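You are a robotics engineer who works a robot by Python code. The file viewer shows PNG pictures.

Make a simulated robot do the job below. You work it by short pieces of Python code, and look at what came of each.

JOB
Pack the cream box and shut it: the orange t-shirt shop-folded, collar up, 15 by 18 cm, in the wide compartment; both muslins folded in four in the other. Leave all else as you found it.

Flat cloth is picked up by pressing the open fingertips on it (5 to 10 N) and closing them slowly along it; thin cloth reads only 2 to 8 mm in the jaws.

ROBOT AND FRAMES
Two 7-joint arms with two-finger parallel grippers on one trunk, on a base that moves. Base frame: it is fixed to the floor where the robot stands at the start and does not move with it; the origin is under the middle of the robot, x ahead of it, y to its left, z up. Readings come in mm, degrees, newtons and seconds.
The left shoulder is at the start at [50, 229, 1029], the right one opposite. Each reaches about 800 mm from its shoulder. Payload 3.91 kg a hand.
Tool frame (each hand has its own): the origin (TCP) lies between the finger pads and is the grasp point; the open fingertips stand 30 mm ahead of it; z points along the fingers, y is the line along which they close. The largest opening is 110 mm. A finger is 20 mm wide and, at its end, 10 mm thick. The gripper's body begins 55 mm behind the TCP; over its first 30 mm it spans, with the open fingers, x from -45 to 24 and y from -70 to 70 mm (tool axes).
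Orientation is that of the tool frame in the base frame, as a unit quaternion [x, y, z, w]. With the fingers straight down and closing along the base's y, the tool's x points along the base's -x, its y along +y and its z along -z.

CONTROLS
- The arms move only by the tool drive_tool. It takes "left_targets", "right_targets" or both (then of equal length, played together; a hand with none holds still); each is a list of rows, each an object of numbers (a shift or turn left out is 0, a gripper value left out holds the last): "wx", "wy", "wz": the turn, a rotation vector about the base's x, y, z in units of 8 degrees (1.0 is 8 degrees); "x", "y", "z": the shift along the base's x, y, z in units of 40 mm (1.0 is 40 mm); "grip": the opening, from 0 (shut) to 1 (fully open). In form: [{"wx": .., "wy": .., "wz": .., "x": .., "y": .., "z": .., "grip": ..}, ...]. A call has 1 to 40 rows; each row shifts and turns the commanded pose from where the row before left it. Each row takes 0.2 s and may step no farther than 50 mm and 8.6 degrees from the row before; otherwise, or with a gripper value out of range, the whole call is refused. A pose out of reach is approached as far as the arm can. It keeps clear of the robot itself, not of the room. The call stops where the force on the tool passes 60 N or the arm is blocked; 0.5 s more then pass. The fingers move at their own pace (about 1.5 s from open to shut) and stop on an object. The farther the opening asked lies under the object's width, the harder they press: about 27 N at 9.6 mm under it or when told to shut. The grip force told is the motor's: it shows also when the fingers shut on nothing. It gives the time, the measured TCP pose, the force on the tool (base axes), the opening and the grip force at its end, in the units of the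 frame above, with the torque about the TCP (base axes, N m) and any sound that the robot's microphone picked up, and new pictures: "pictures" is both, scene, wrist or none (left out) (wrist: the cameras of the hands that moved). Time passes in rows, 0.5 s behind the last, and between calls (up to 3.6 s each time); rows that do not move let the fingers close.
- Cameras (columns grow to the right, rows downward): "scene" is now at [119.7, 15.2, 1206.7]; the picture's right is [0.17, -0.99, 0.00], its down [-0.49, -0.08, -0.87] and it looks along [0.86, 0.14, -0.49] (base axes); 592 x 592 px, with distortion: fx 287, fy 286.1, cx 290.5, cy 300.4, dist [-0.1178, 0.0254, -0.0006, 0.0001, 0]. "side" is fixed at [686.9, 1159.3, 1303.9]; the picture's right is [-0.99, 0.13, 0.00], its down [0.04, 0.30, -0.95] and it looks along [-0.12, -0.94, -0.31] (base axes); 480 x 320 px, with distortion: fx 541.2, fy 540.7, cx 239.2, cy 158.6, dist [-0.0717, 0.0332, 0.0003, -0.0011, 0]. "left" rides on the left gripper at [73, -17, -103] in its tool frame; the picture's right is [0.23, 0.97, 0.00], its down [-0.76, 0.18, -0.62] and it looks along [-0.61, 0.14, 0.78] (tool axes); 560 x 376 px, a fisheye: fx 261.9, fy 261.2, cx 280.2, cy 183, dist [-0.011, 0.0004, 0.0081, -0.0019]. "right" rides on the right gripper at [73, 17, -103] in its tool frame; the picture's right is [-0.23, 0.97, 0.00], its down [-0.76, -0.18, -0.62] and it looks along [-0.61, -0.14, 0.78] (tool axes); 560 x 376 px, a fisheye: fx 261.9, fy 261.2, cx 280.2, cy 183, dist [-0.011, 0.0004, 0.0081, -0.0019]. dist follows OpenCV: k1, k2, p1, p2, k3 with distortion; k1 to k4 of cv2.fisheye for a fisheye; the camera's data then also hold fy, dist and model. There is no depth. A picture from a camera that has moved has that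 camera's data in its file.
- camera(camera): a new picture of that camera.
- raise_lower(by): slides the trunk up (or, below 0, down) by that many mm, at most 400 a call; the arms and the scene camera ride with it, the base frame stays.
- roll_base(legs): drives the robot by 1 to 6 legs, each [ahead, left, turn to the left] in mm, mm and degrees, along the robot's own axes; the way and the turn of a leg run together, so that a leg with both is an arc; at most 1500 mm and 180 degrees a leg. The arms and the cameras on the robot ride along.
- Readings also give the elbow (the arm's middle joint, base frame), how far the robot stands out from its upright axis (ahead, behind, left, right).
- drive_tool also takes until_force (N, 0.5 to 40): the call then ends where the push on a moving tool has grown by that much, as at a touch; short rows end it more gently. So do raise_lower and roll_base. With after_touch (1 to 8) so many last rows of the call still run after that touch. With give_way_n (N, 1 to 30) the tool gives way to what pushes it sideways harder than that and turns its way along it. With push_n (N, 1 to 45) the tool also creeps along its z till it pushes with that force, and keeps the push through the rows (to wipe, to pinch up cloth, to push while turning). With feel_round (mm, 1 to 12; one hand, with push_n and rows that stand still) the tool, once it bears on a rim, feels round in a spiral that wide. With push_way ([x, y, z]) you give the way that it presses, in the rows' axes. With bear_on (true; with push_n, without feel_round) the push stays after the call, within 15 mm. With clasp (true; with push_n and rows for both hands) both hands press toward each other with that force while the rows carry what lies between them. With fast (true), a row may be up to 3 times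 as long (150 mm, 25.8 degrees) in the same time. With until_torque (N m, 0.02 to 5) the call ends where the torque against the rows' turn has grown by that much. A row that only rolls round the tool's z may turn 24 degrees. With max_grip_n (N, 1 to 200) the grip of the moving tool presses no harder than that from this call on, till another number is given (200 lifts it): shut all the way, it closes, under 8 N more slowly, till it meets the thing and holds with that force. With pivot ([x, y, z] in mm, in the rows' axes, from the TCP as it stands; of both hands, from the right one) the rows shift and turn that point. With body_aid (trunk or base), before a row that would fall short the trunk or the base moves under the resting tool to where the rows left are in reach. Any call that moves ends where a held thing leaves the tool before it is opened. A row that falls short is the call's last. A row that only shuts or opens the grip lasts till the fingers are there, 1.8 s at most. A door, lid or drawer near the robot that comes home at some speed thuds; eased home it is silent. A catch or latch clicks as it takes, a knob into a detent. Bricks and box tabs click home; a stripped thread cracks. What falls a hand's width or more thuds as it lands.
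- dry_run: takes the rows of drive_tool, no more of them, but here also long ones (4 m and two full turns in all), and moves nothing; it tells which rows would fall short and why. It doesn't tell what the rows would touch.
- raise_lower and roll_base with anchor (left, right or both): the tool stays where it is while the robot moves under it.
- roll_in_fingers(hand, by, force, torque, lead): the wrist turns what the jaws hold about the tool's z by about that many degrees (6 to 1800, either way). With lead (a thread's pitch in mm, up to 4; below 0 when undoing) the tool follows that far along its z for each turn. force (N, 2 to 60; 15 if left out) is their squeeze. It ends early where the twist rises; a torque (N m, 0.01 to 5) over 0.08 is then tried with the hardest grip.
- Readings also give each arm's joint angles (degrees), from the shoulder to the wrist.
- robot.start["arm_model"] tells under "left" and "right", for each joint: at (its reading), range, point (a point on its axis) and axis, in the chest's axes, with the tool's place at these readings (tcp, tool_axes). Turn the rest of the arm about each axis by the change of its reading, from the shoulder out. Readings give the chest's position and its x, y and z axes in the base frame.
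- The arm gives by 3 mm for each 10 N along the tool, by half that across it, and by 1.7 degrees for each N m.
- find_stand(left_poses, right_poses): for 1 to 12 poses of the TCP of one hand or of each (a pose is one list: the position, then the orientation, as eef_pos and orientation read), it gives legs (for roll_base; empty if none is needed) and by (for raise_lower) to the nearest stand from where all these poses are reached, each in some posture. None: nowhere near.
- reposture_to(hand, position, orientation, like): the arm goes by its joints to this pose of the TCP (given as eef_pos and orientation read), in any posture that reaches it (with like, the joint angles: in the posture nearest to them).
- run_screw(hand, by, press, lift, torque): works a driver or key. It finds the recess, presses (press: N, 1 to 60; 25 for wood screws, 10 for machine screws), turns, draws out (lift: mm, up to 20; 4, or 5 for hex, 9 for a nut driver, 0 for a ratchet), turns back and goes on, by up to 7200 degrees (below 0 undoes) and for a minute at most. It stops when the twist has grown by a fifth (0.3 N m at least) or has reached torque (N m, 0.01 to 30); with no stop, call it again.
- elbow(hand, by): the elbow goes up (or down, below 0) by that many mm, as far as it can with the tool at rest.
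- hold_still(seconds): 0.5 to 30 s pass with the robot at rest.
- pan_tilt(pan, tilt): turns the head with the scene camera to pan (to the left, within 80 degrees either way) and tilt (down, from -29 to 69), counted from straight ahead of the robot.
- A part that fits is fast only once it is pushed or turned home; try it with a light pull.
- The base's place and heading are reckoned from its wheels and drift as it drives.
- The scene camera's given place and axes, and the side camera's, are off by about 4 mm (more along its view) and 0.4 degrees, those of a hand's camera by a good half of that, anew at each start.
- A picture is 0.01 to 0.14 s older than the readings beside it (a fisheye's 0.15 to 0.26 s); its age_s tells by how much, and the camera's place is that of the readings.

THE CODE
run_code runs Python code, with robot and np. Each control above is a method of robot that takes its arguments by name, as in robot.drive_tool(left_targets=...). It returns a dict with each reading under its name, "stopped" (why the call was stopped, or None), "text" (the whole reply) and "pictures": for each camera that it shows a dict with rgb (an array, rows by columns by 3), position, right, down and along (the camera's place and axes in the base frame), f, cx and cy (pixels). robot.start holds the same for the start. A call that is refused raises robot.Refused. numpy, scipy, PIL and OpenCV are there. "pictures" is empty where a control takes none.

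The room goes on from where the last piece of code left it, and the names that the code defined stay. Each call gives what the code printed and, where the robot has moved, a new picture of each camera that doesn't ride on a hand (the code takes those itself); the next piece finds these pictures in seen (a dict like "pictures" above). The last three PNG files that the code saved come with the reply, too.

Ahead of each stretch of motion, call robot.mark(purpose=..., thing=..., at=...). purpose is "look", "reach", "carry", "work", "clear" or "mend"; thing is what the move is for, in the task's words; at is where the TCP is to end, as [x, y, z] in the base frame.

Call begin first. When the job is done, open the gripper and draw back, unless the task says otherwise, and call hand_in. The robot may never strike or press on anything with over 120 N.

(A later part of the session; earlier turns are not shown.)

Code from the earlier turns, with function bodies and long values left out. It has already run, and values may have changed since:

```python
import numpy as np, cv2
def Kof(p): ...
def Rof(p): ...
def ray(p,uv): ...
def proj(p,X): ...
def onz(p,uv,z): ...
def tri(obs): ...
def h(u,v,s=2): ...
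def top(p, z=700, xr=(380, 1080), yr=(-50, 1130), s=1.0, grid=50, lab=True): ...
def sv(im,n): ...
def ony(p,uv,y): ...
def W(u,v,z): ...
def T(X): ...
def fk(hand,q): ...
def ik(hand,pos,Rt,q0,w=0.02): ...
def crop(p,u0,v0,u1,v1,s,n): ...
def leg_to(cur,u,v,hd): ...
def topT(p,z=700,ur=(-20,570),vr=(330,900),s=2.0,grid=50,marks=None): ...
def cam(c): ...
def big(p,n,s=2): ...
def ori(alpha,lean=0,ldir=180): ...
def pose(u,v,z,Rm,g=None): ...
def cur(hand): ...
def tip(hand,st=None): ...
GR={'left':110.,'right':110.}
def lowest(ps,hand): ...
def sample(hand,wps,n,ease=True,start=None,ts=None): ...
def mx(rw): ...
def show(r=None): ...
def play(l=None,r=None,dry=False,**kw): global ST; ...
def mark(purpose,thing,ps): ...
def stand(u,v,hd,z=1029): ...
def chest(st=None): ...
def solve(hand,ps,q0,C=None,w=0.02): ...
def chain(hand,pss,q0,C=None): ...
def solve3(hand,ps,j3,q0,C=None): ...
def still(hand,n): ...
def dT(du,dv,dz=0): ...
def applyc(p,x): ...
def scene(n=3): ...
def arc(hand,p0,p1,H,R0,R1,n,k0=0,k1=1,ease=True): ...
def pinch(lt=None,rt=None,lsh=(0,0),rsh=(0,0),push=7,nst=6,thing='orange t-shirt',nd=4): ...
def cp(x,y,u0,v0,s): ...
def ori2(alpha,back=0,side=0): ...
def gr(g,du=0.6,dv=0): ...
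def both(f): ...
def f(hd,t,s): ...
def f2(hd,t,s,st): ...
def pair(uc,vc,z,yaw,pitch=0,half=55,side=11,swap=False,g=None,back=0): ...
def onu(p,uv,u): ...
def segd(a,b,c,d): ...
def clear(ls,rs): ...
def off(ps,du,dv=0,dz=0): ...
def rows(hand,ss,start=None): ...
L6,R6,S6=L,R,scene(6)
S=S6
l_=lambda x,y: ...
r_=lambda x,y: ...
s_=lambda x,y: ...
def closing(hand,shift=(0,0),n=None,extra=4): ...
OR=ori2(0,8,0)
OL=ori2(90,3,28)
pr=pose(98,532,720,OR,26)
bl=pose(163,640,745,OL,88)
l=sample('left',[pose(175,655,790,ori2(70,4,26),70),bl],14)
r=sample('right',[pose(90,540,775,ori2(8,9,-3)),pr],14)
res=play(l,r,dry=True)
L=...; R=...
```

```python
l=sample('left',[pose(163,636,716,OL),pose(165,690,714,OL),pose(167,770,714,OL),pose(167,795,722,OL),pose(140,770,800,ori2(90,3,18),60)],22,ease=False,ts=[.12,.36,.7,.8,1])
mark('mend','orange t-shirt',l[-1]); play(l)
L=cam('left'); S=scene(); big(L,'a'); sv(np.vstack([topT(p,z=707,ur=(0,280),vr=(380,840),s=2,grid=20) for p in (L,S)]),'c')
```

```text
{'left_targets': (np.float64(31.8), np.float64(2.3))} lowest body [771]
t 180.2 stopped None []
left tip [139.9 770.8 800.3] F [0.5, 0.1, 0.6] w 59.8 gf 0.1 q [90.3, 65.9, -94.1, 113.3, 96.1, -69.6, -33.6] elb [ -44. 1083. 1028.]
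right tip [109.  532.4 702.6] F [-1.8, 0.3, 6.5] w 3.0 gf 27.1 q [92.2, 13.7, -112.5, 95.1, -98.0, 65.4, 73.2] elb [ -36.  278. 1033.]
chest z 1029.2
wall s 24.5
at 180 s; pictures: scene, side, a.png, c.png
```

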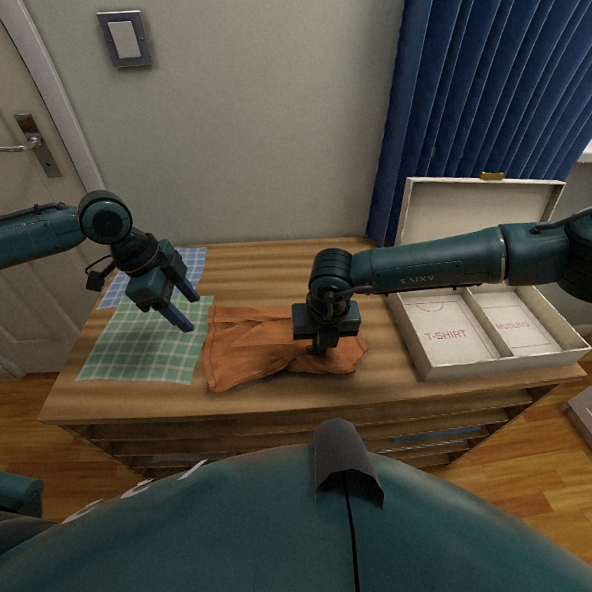

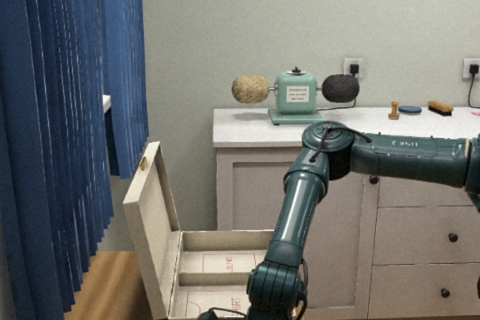

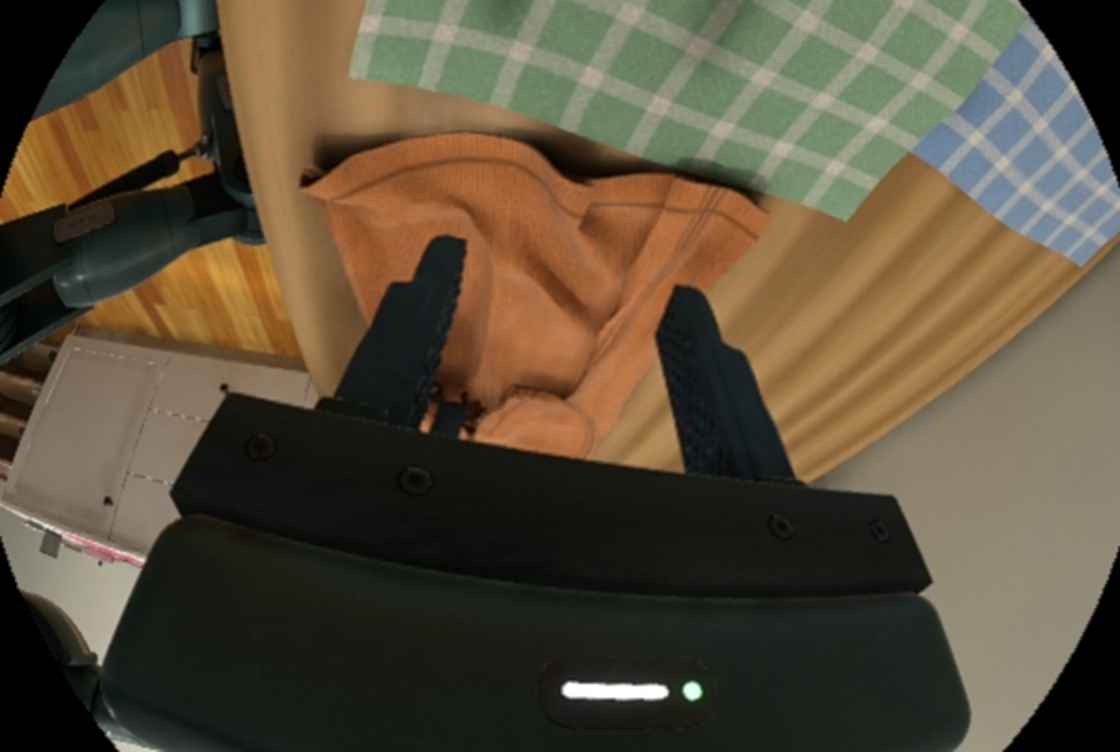

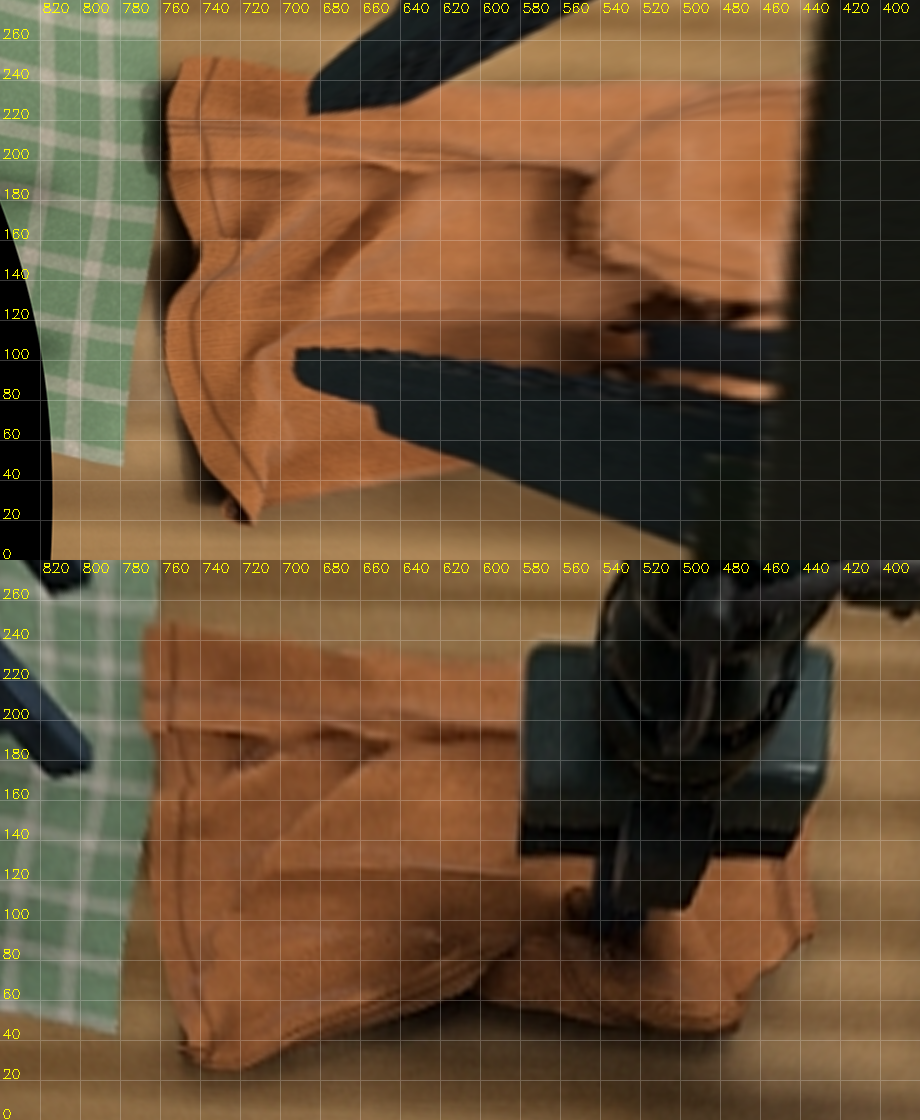

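```python
L7,S7=L,S
X,e=tri([(L,h(303,189)),(S,proj(S,[W(30,735,707)])[0])]); print(T(X),e)
OL=ori2(90,5,15)
hl=pose(40,722,752,OL,32)
l=sample('left',[hl],8)
res=play(l+[pose(40,722,705,OL),pose(90,724,750,OL),pose(145,730,716,ori2(90,-20,15)),pose(180,732,716,ori2(90,-20,15))],None,dry=True)
if 'every row' in res['text']:
    mark('mend','orange t-shirt',hl); play(l)
    L=cam('left'); big(L,'a'); S=scene()
    sv(np.hstack([topT(p,z=708,ur=(-20,180),vr=(620,820),s=3.5,grid=20) for p in (L,S)]),'c')
```

```text
[ 24.65850563 729.09482106 721.9       ] [[-2.3, -2.5], [1.3, -1.5]]
{'left_targets': (np.float64(76.5), np.float64(25.0))} lowest body [763]
every row is in reach
{'left_targets': (np.float64(23.6), np.float64(0.7))} lowest body [822]
t 182.2 stopped None []
left tip [ 39.2 721.2 751.8] F [0.5, -0.2, 0.5] w 31.8 gf 0.0 q [85.2, 62.2, -100.0, 133.9, 75.2, -65.9, -6.0] elb [ -31. 1071. 1012.]
right tip [109.  532.3 702.7] F [-1.5, 0.9, 6.1] w 3.0 gf 26.9 q [92.2, 13.7, -112.6, 95.0, -98.0, 65.4, 73.2] elb [ -36.  278. 1033.]
chest z 1029.5
wall s 6.8
at 182 s; pictures: scene, side, a.png, c.png
```

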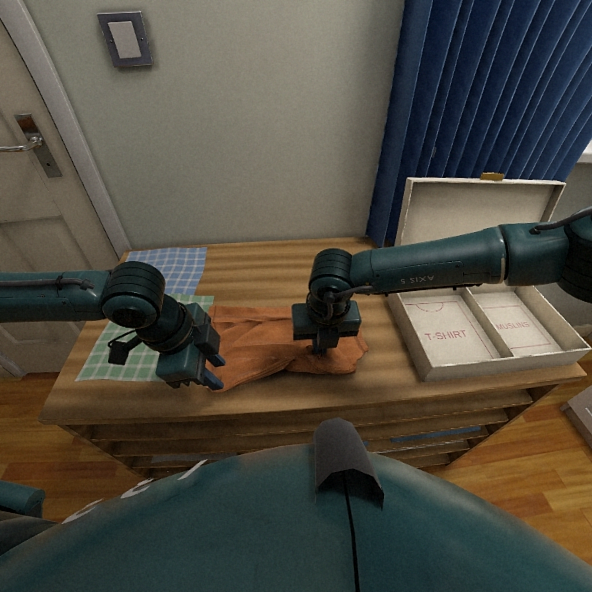

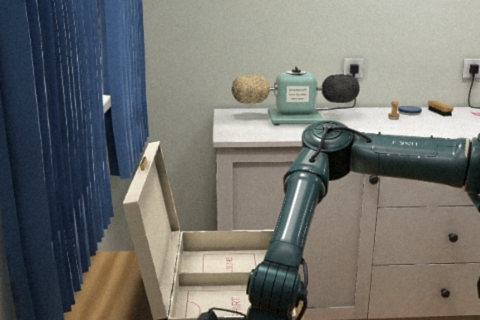

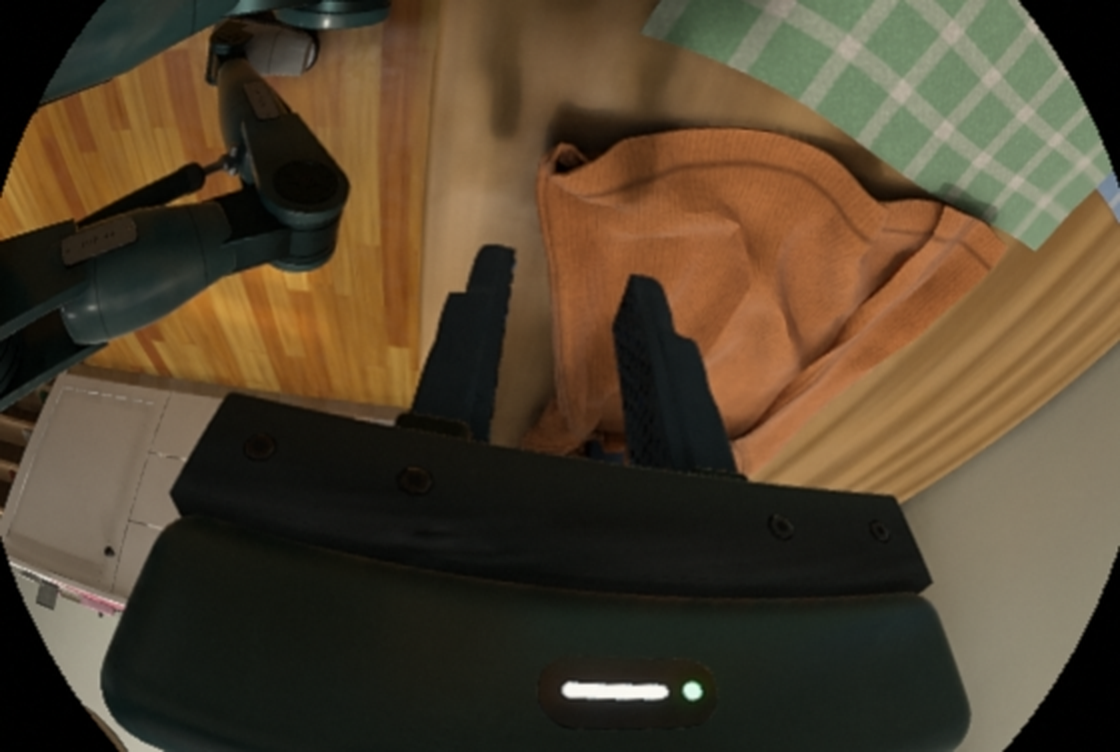

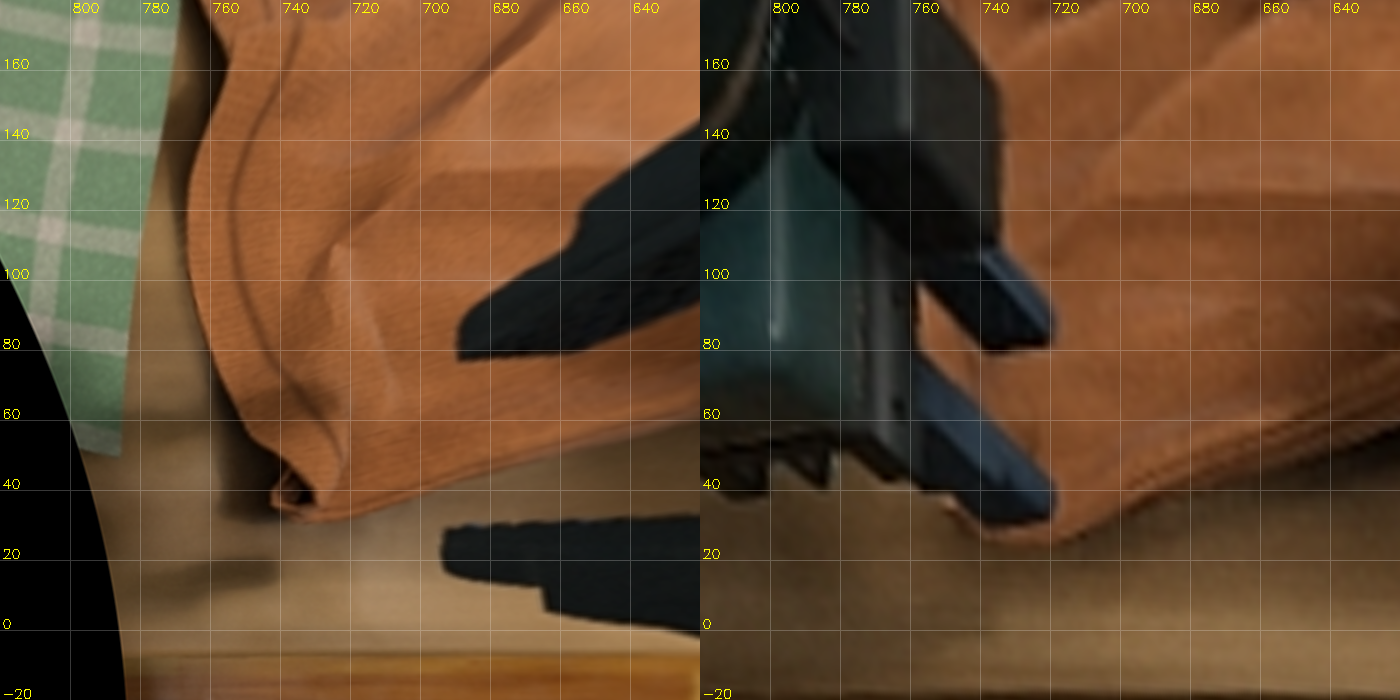

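```python
play(sample('left',[pose(41,720,714,OL)],4))
play(still('left',6)+closing('left',(12,0),7),None,push_n=6,push_way=[0,0,-1])
L=cam('left'); big(L,'a')
```

```text
{'left_targets': (np.float64(13.1), np.float64(0.1))} lowest body [784]
t 183.3 stopped None []
left tip [ 41.4 720.2 714.1] F [0.6, 0.0, 0.6] w 31.8 gf 0.0 q [80.0, 60.8, -102.4, 131.2, 68.4, -62.1, -6.0] elb [ -27. 1065.  996.]
right tip [109.  532.3 702.7] F [-1.8, 0.9, 6.2] w 3.0 gf 27.3 q [92.2, 13.7, -112.6, 95.0, -98.0, 65.4, 73.2] elb [ -36.  279. 1033.]
chest z 1029.5
wall s 3.5
{'left_targets': (np.float64(1.7), np.float64(0.0))} lowest body [783]
t 187.1 stopped None []
left tip [ 54.3 719.3 705.9] F [-0.7, 1.1, 7.3] w 2.9 gf 27.0 q [79.1, 59.8, -102.2, 127.9, 69.0, -60.8, -8.0] elb [ -24. 1061.  992.]
right tip [108.9 532.3 702.8] F [-1.3, 0.8, 5.2] w 3.0 gf 27.0 q [92.1, 13.7, -112.6, 95.0, -98.1, 65.4, 73.2] elb [ -35.  279. 1033.]
chest z 1029.5
wall s 11.5
at 187 s; pictures: scene, side, a.png
```

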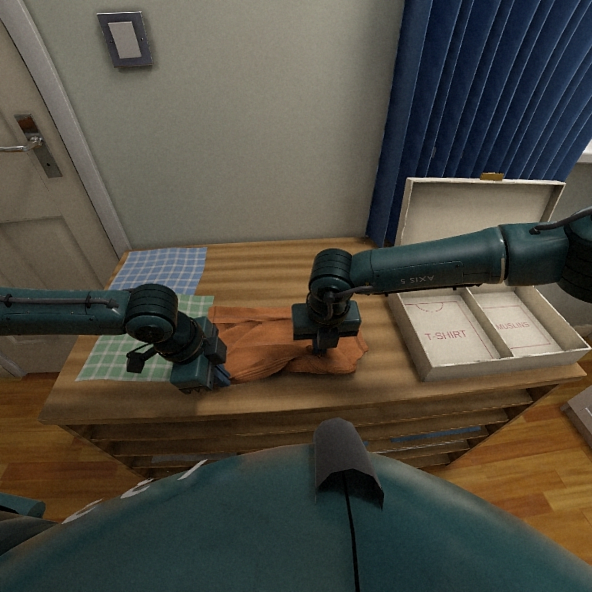

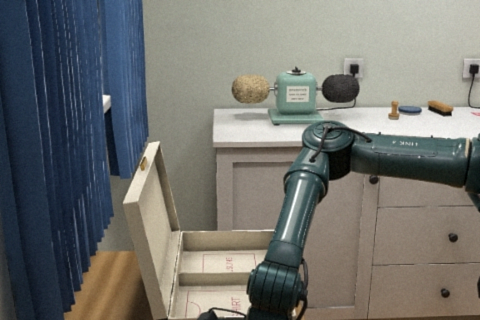

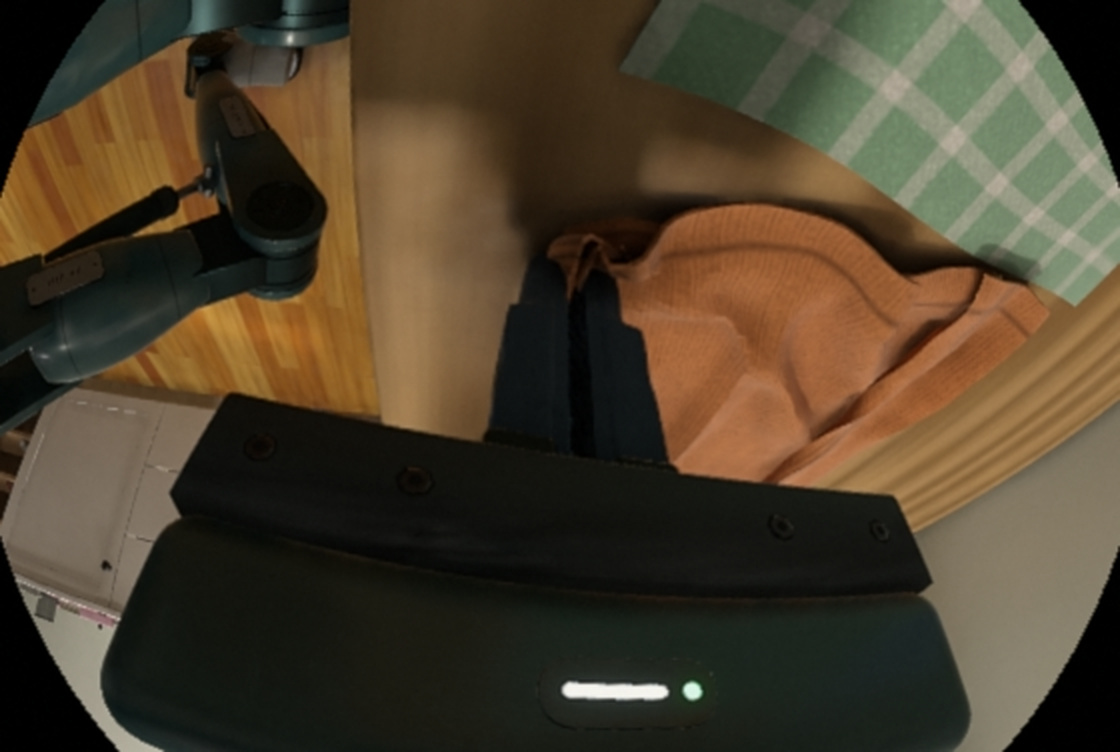

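```python
tl,tr=tip('left'),tip('right')
l=arc('left',tl,(138,732,722),26,cur('left')[1],ori2(90,-18,15),14)
r=arc('right',tr,(172,528,722),22,cur('right')[1],ori2(0,0,-5),14)
res=play(l,r,dry=True)
if 'every row' in res['text']:
    mark('work','orange t-shirt',l[-1]); play(l,r)
    L=cam('left'); R=cam('right'); S=scene(); big(L,'a'); big(R,'b')
    sv(np.vstack([topT(p,z=708,ur=(30,280),vr=(400,800),s=2,grid=20) for p in (L,R,S)]),'c')
```

```text
{'left_targets': (np.float64(13.6), np.float64(2.4)), 'right_targets': (np.float64(10.1), np.float64(1.0))} lowest body [773, 784]
every row is in reach
{'left_targets': (np.float64(13.6), np.float64(2.4)), 'right_targets': (np.float64(10.1), np.float64(1.0))} lowest body [773, 784]
t 190.2 stopped None []
left tip [137.8 732.3 719.9] F [0.5, -0.4, 0.2] w 2.7 gf 27.1 q [80.0, 48.3, -95.0, 90.6, 106.5, -76.8, -38.8] elb [  16. 1014.  989.]
right tip [172.1 527.8 719.2] F [-0.4, 0.2, 0.0] w 3.0 gf 27.7 q [88.5, 9.9, -105.3, 71.3, -82.9, 70.9, 49.1] elb [ -29.  299. 1016.]
chest z 1029.5
wall s 12.5
at 190 s; pictures: scene, side, a.png, b.png, c.png
```

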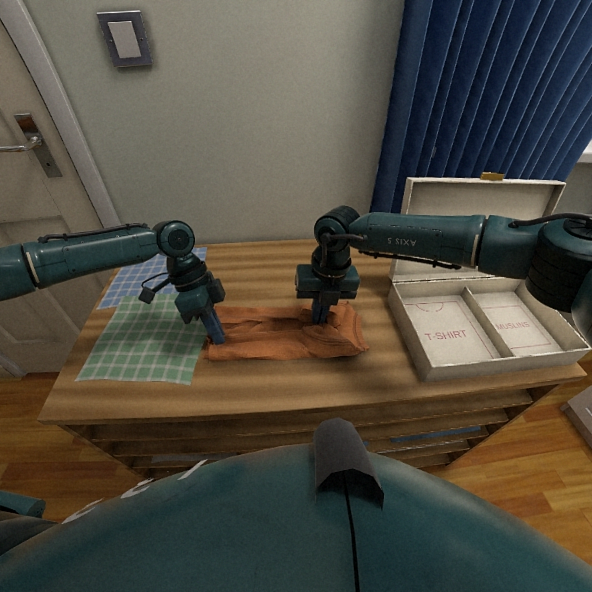

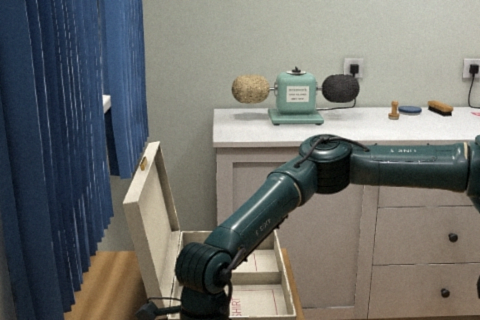

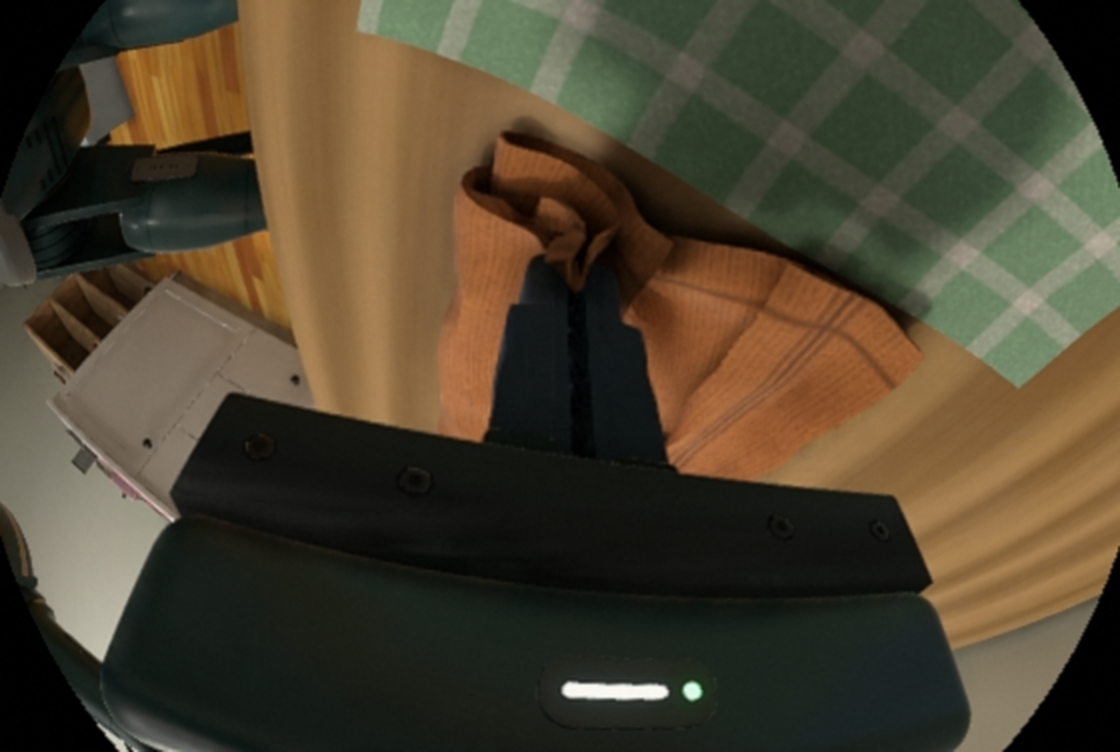

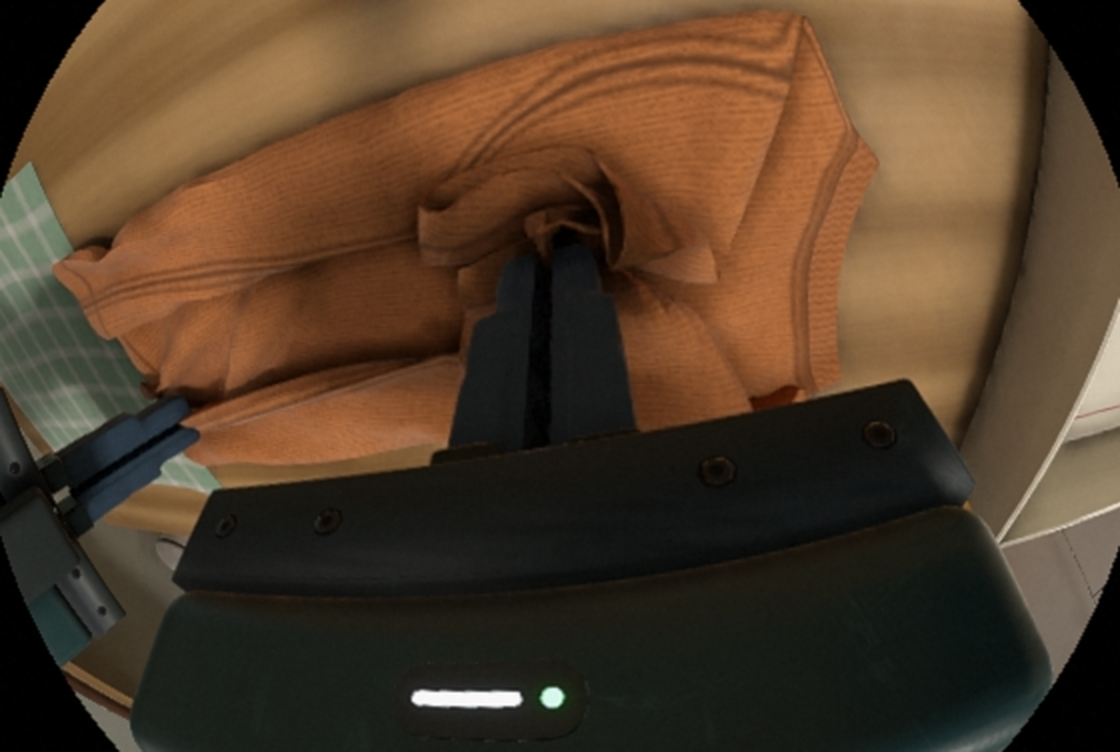

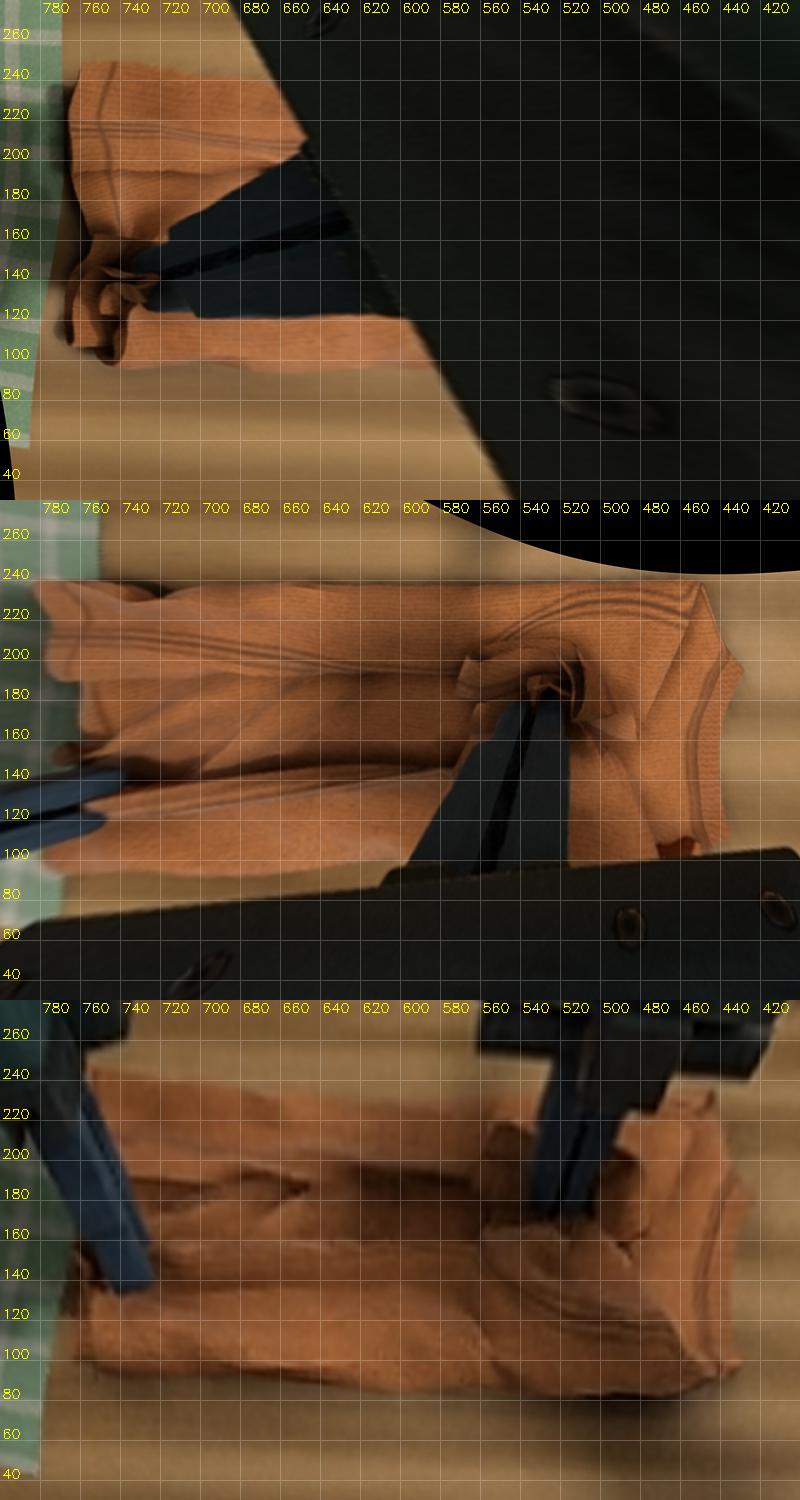

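```python
tl,tr=tip('left'),tip('right'); RL,RR=cur('left')[1],cur('right')[1]
l=sample('left',[pose(tl[0]+3,tl[1],tl[2]-1,RL,12),pose(tl[0]+8,tl[1],tl[2]-1,RL,22),pose(tl[0]+28,tl[1]+2,tl[2]+2,RL,24),pose(tl[0]+38,tl[1]-4,tl[2]+32,RL,28),pose(215,640,840,ori2(90,0,22),34)],17,ease=False,ts=[.1,.22,.42,.6,1])
r=sample('right',[pose(tr[0]+1.5,tr[1],tr[2],RR,12),pose(tr[0]+3,tr[1],tr[2],RR,22),pose(tr[0]-4,tr[1],tr[2]+14,RR,24),pose(tr[0]-25,tr[1]-4,tr[2]+45,RR,28),pose(70,450,845,ori2(55,12,-12),34)],17,ease=False,ts=[.1,.22,.36,.52,1])
res=play(l,r,dry=True)
if 'every row' in res['text']:
    mark('clear','orange t-shirt',l[-1]); play(l,r)
    L=cam('left'); R=cam('right'); S=scene(); big(L,'a'); big(R,'b')
    sv(np.vstack([topT(p,z=708,ur=(30,280),vr=(400,800),s=2,grid=20) for p in (L,R,S)]),'c')
```

```text
{'left_targets': (np.float64(24.5), np.float64(2.8)), 'right_targets': (np.float64(20.9), np.float64(7.1))} lowest body [770, 798]
every row is in reach
{'left_targets': (np.float64(24.5), np.float64(2.8)), 'right_targets': (np.float64(20.9), np.float64(7.1))} lowest body [770, 798]
t 194.3 stopped None []
left tip [214. 640. 840.] F [0.6, -0.3, 0.7] w 33.8 gf 0.2 q [91.1, 39.3, -89.0, 87.5, 102.5, -72.8, -32.7] elb [  44.  970. 1034.]
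right tip [ 69.6 449.7 845.2] F [0.1, -0.1, 0.2] w 34.1 gf 0.1 q [102.5, 43.6, -99.2, 117.5, -87.5, 69.5, 7.1] elb [-133.  150. 1077.]
chest z 1028.6
wall s 7.3
at 194 s; pictures: scene, side, a.png, b.png, c.png
```

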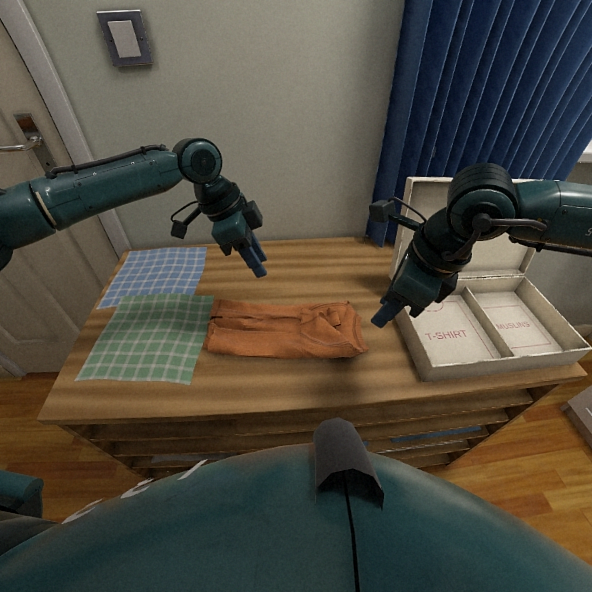

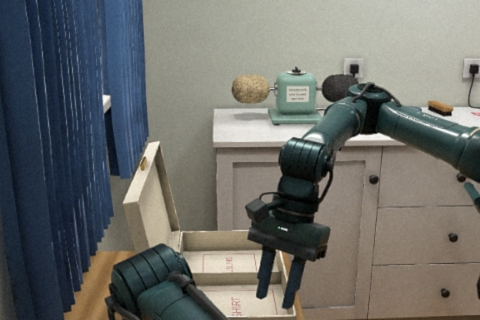

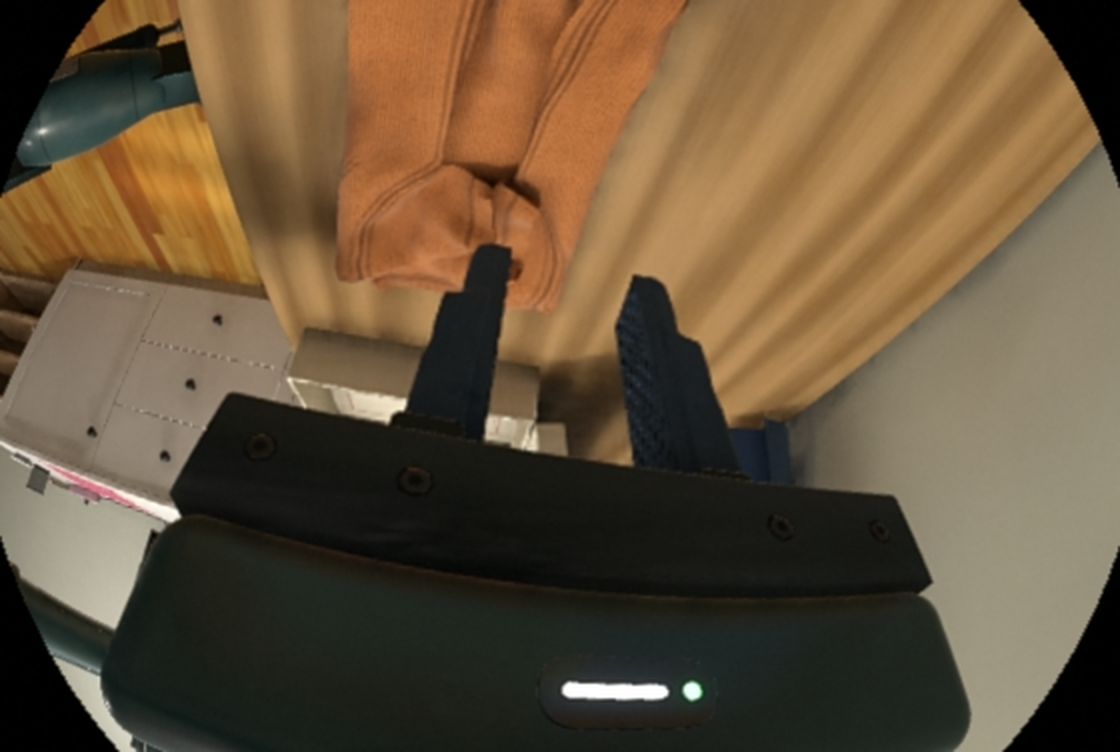

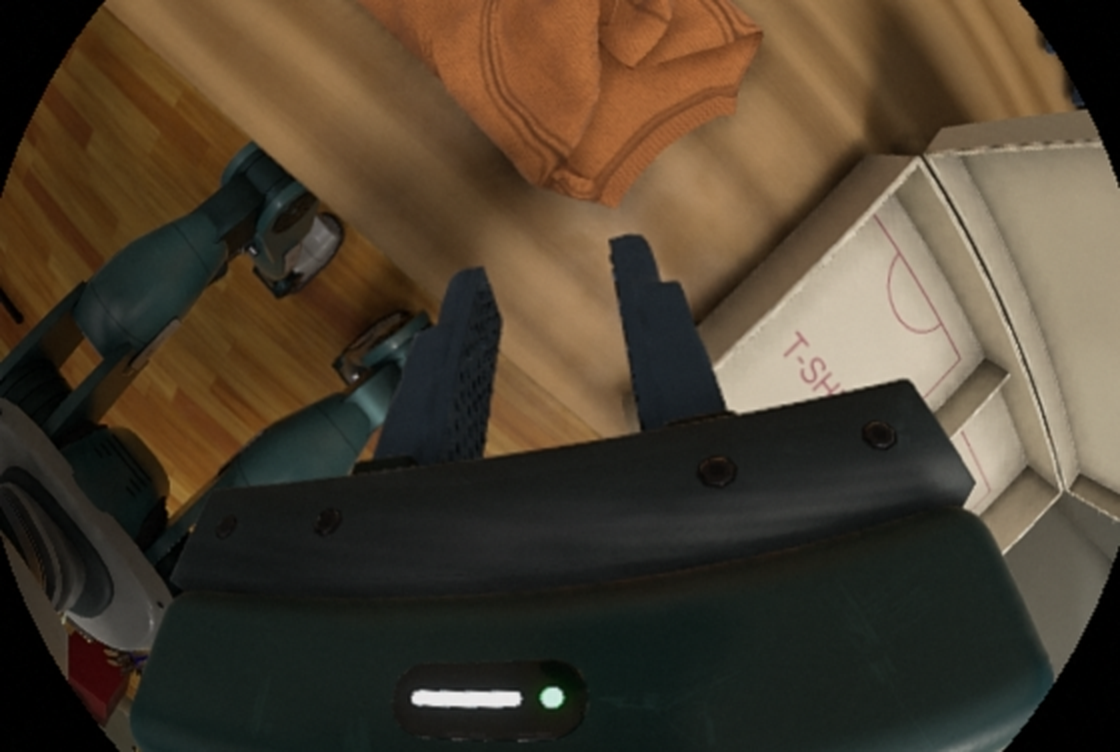

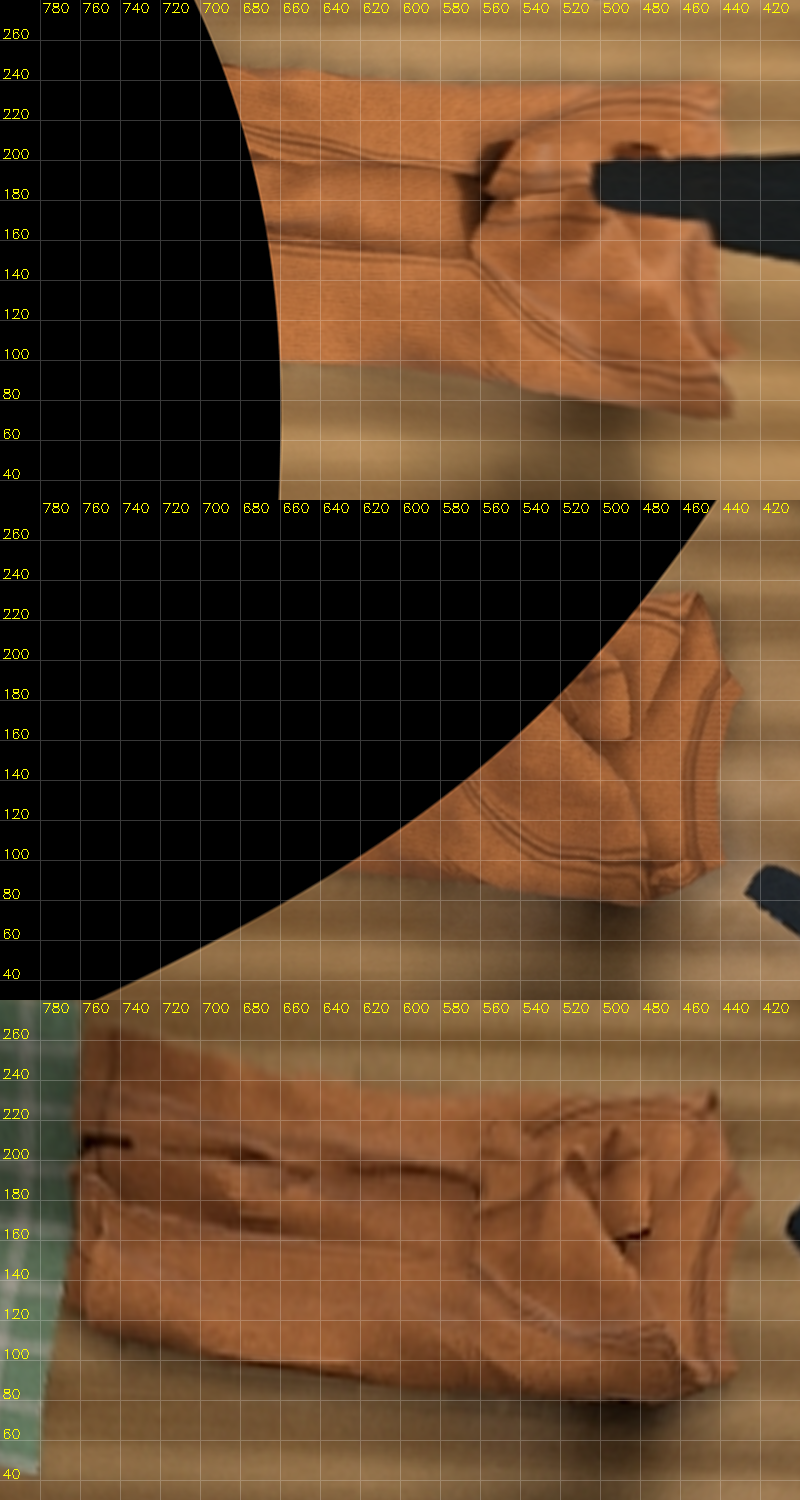

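```python
L8,R8,S8=L,R,scene(6); S=S8
crop(L,160,60,300,170,7,'a'); crop(R,200,0,400,115,6,'b'); crop(S,285,290,385,370,10,'c')
```

```text
at 194 s; pictures: a.png, b.png, c.png
```

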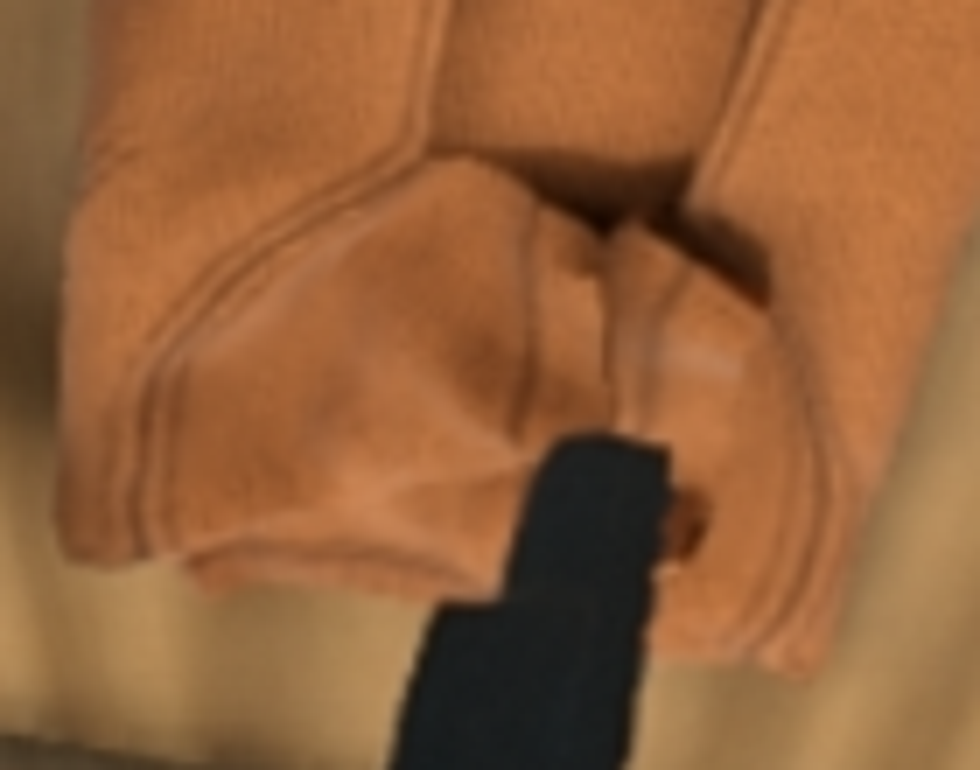

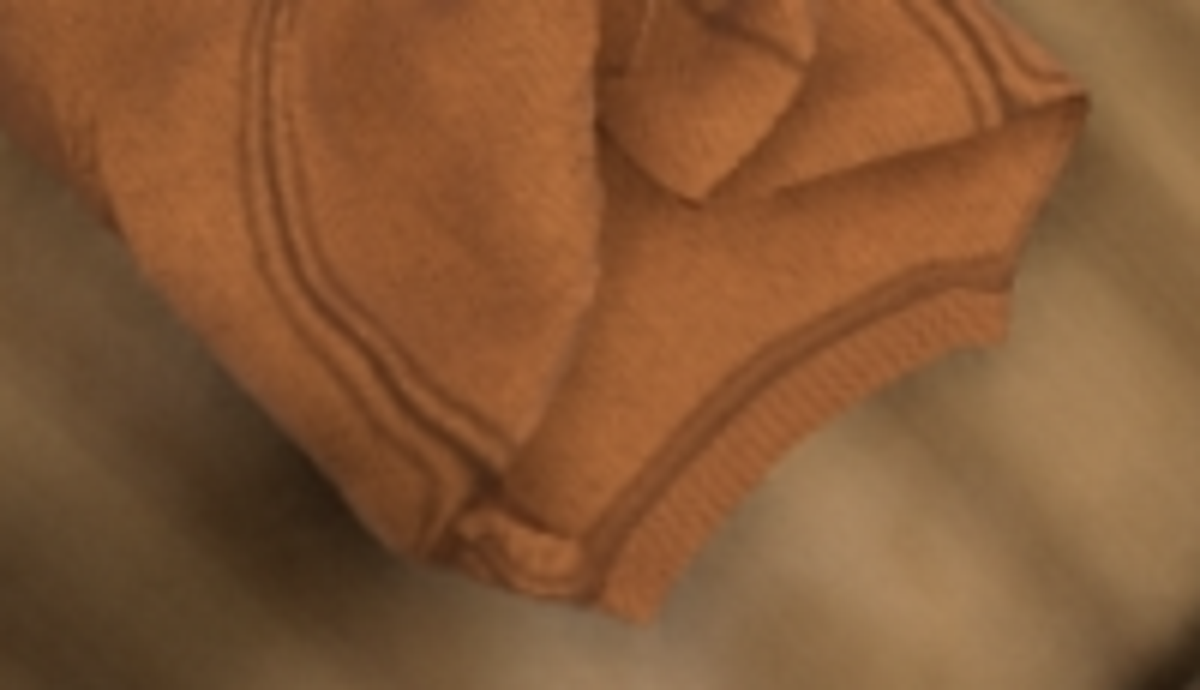

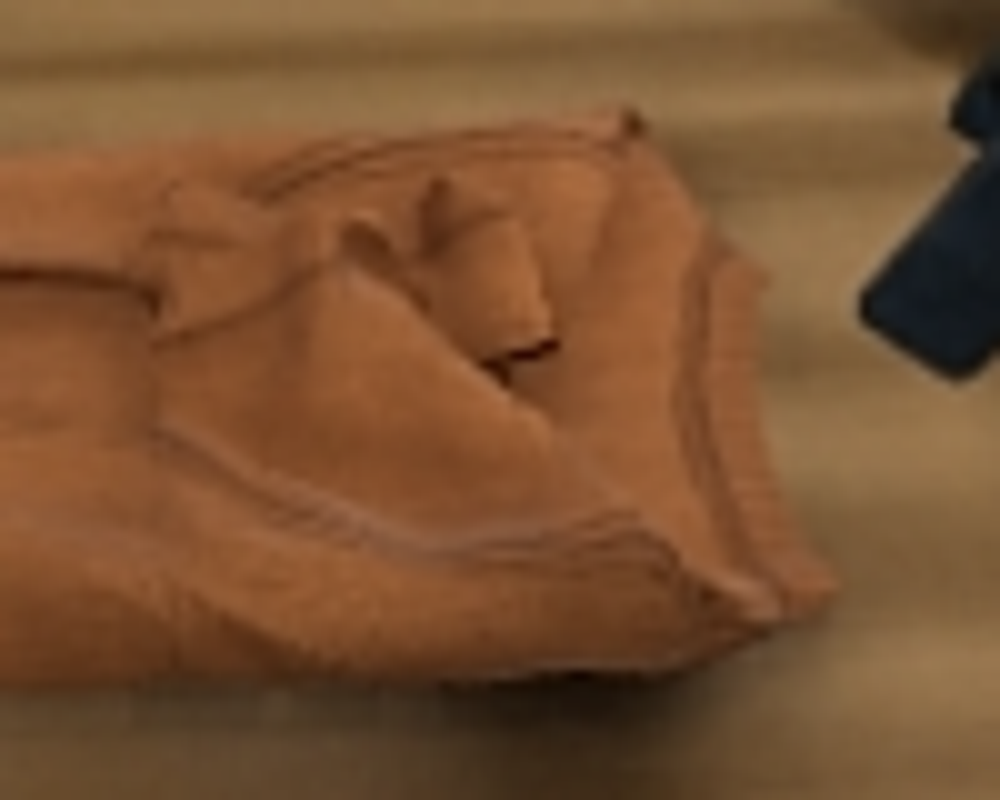

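```python
S=scene(4)
big(S,'a',2)
sv(topT(S,702,(0,360),(340,860),2.2,20),'b')
sd=cam('side'); big(sd,'c',2.5)
```

```text
(p, z=700, ur=(-20, 570), vr=(330, 900), s=2.0, grid=50, marks=None)
at 194 s; pictures: a.png, b.png, c.png
```

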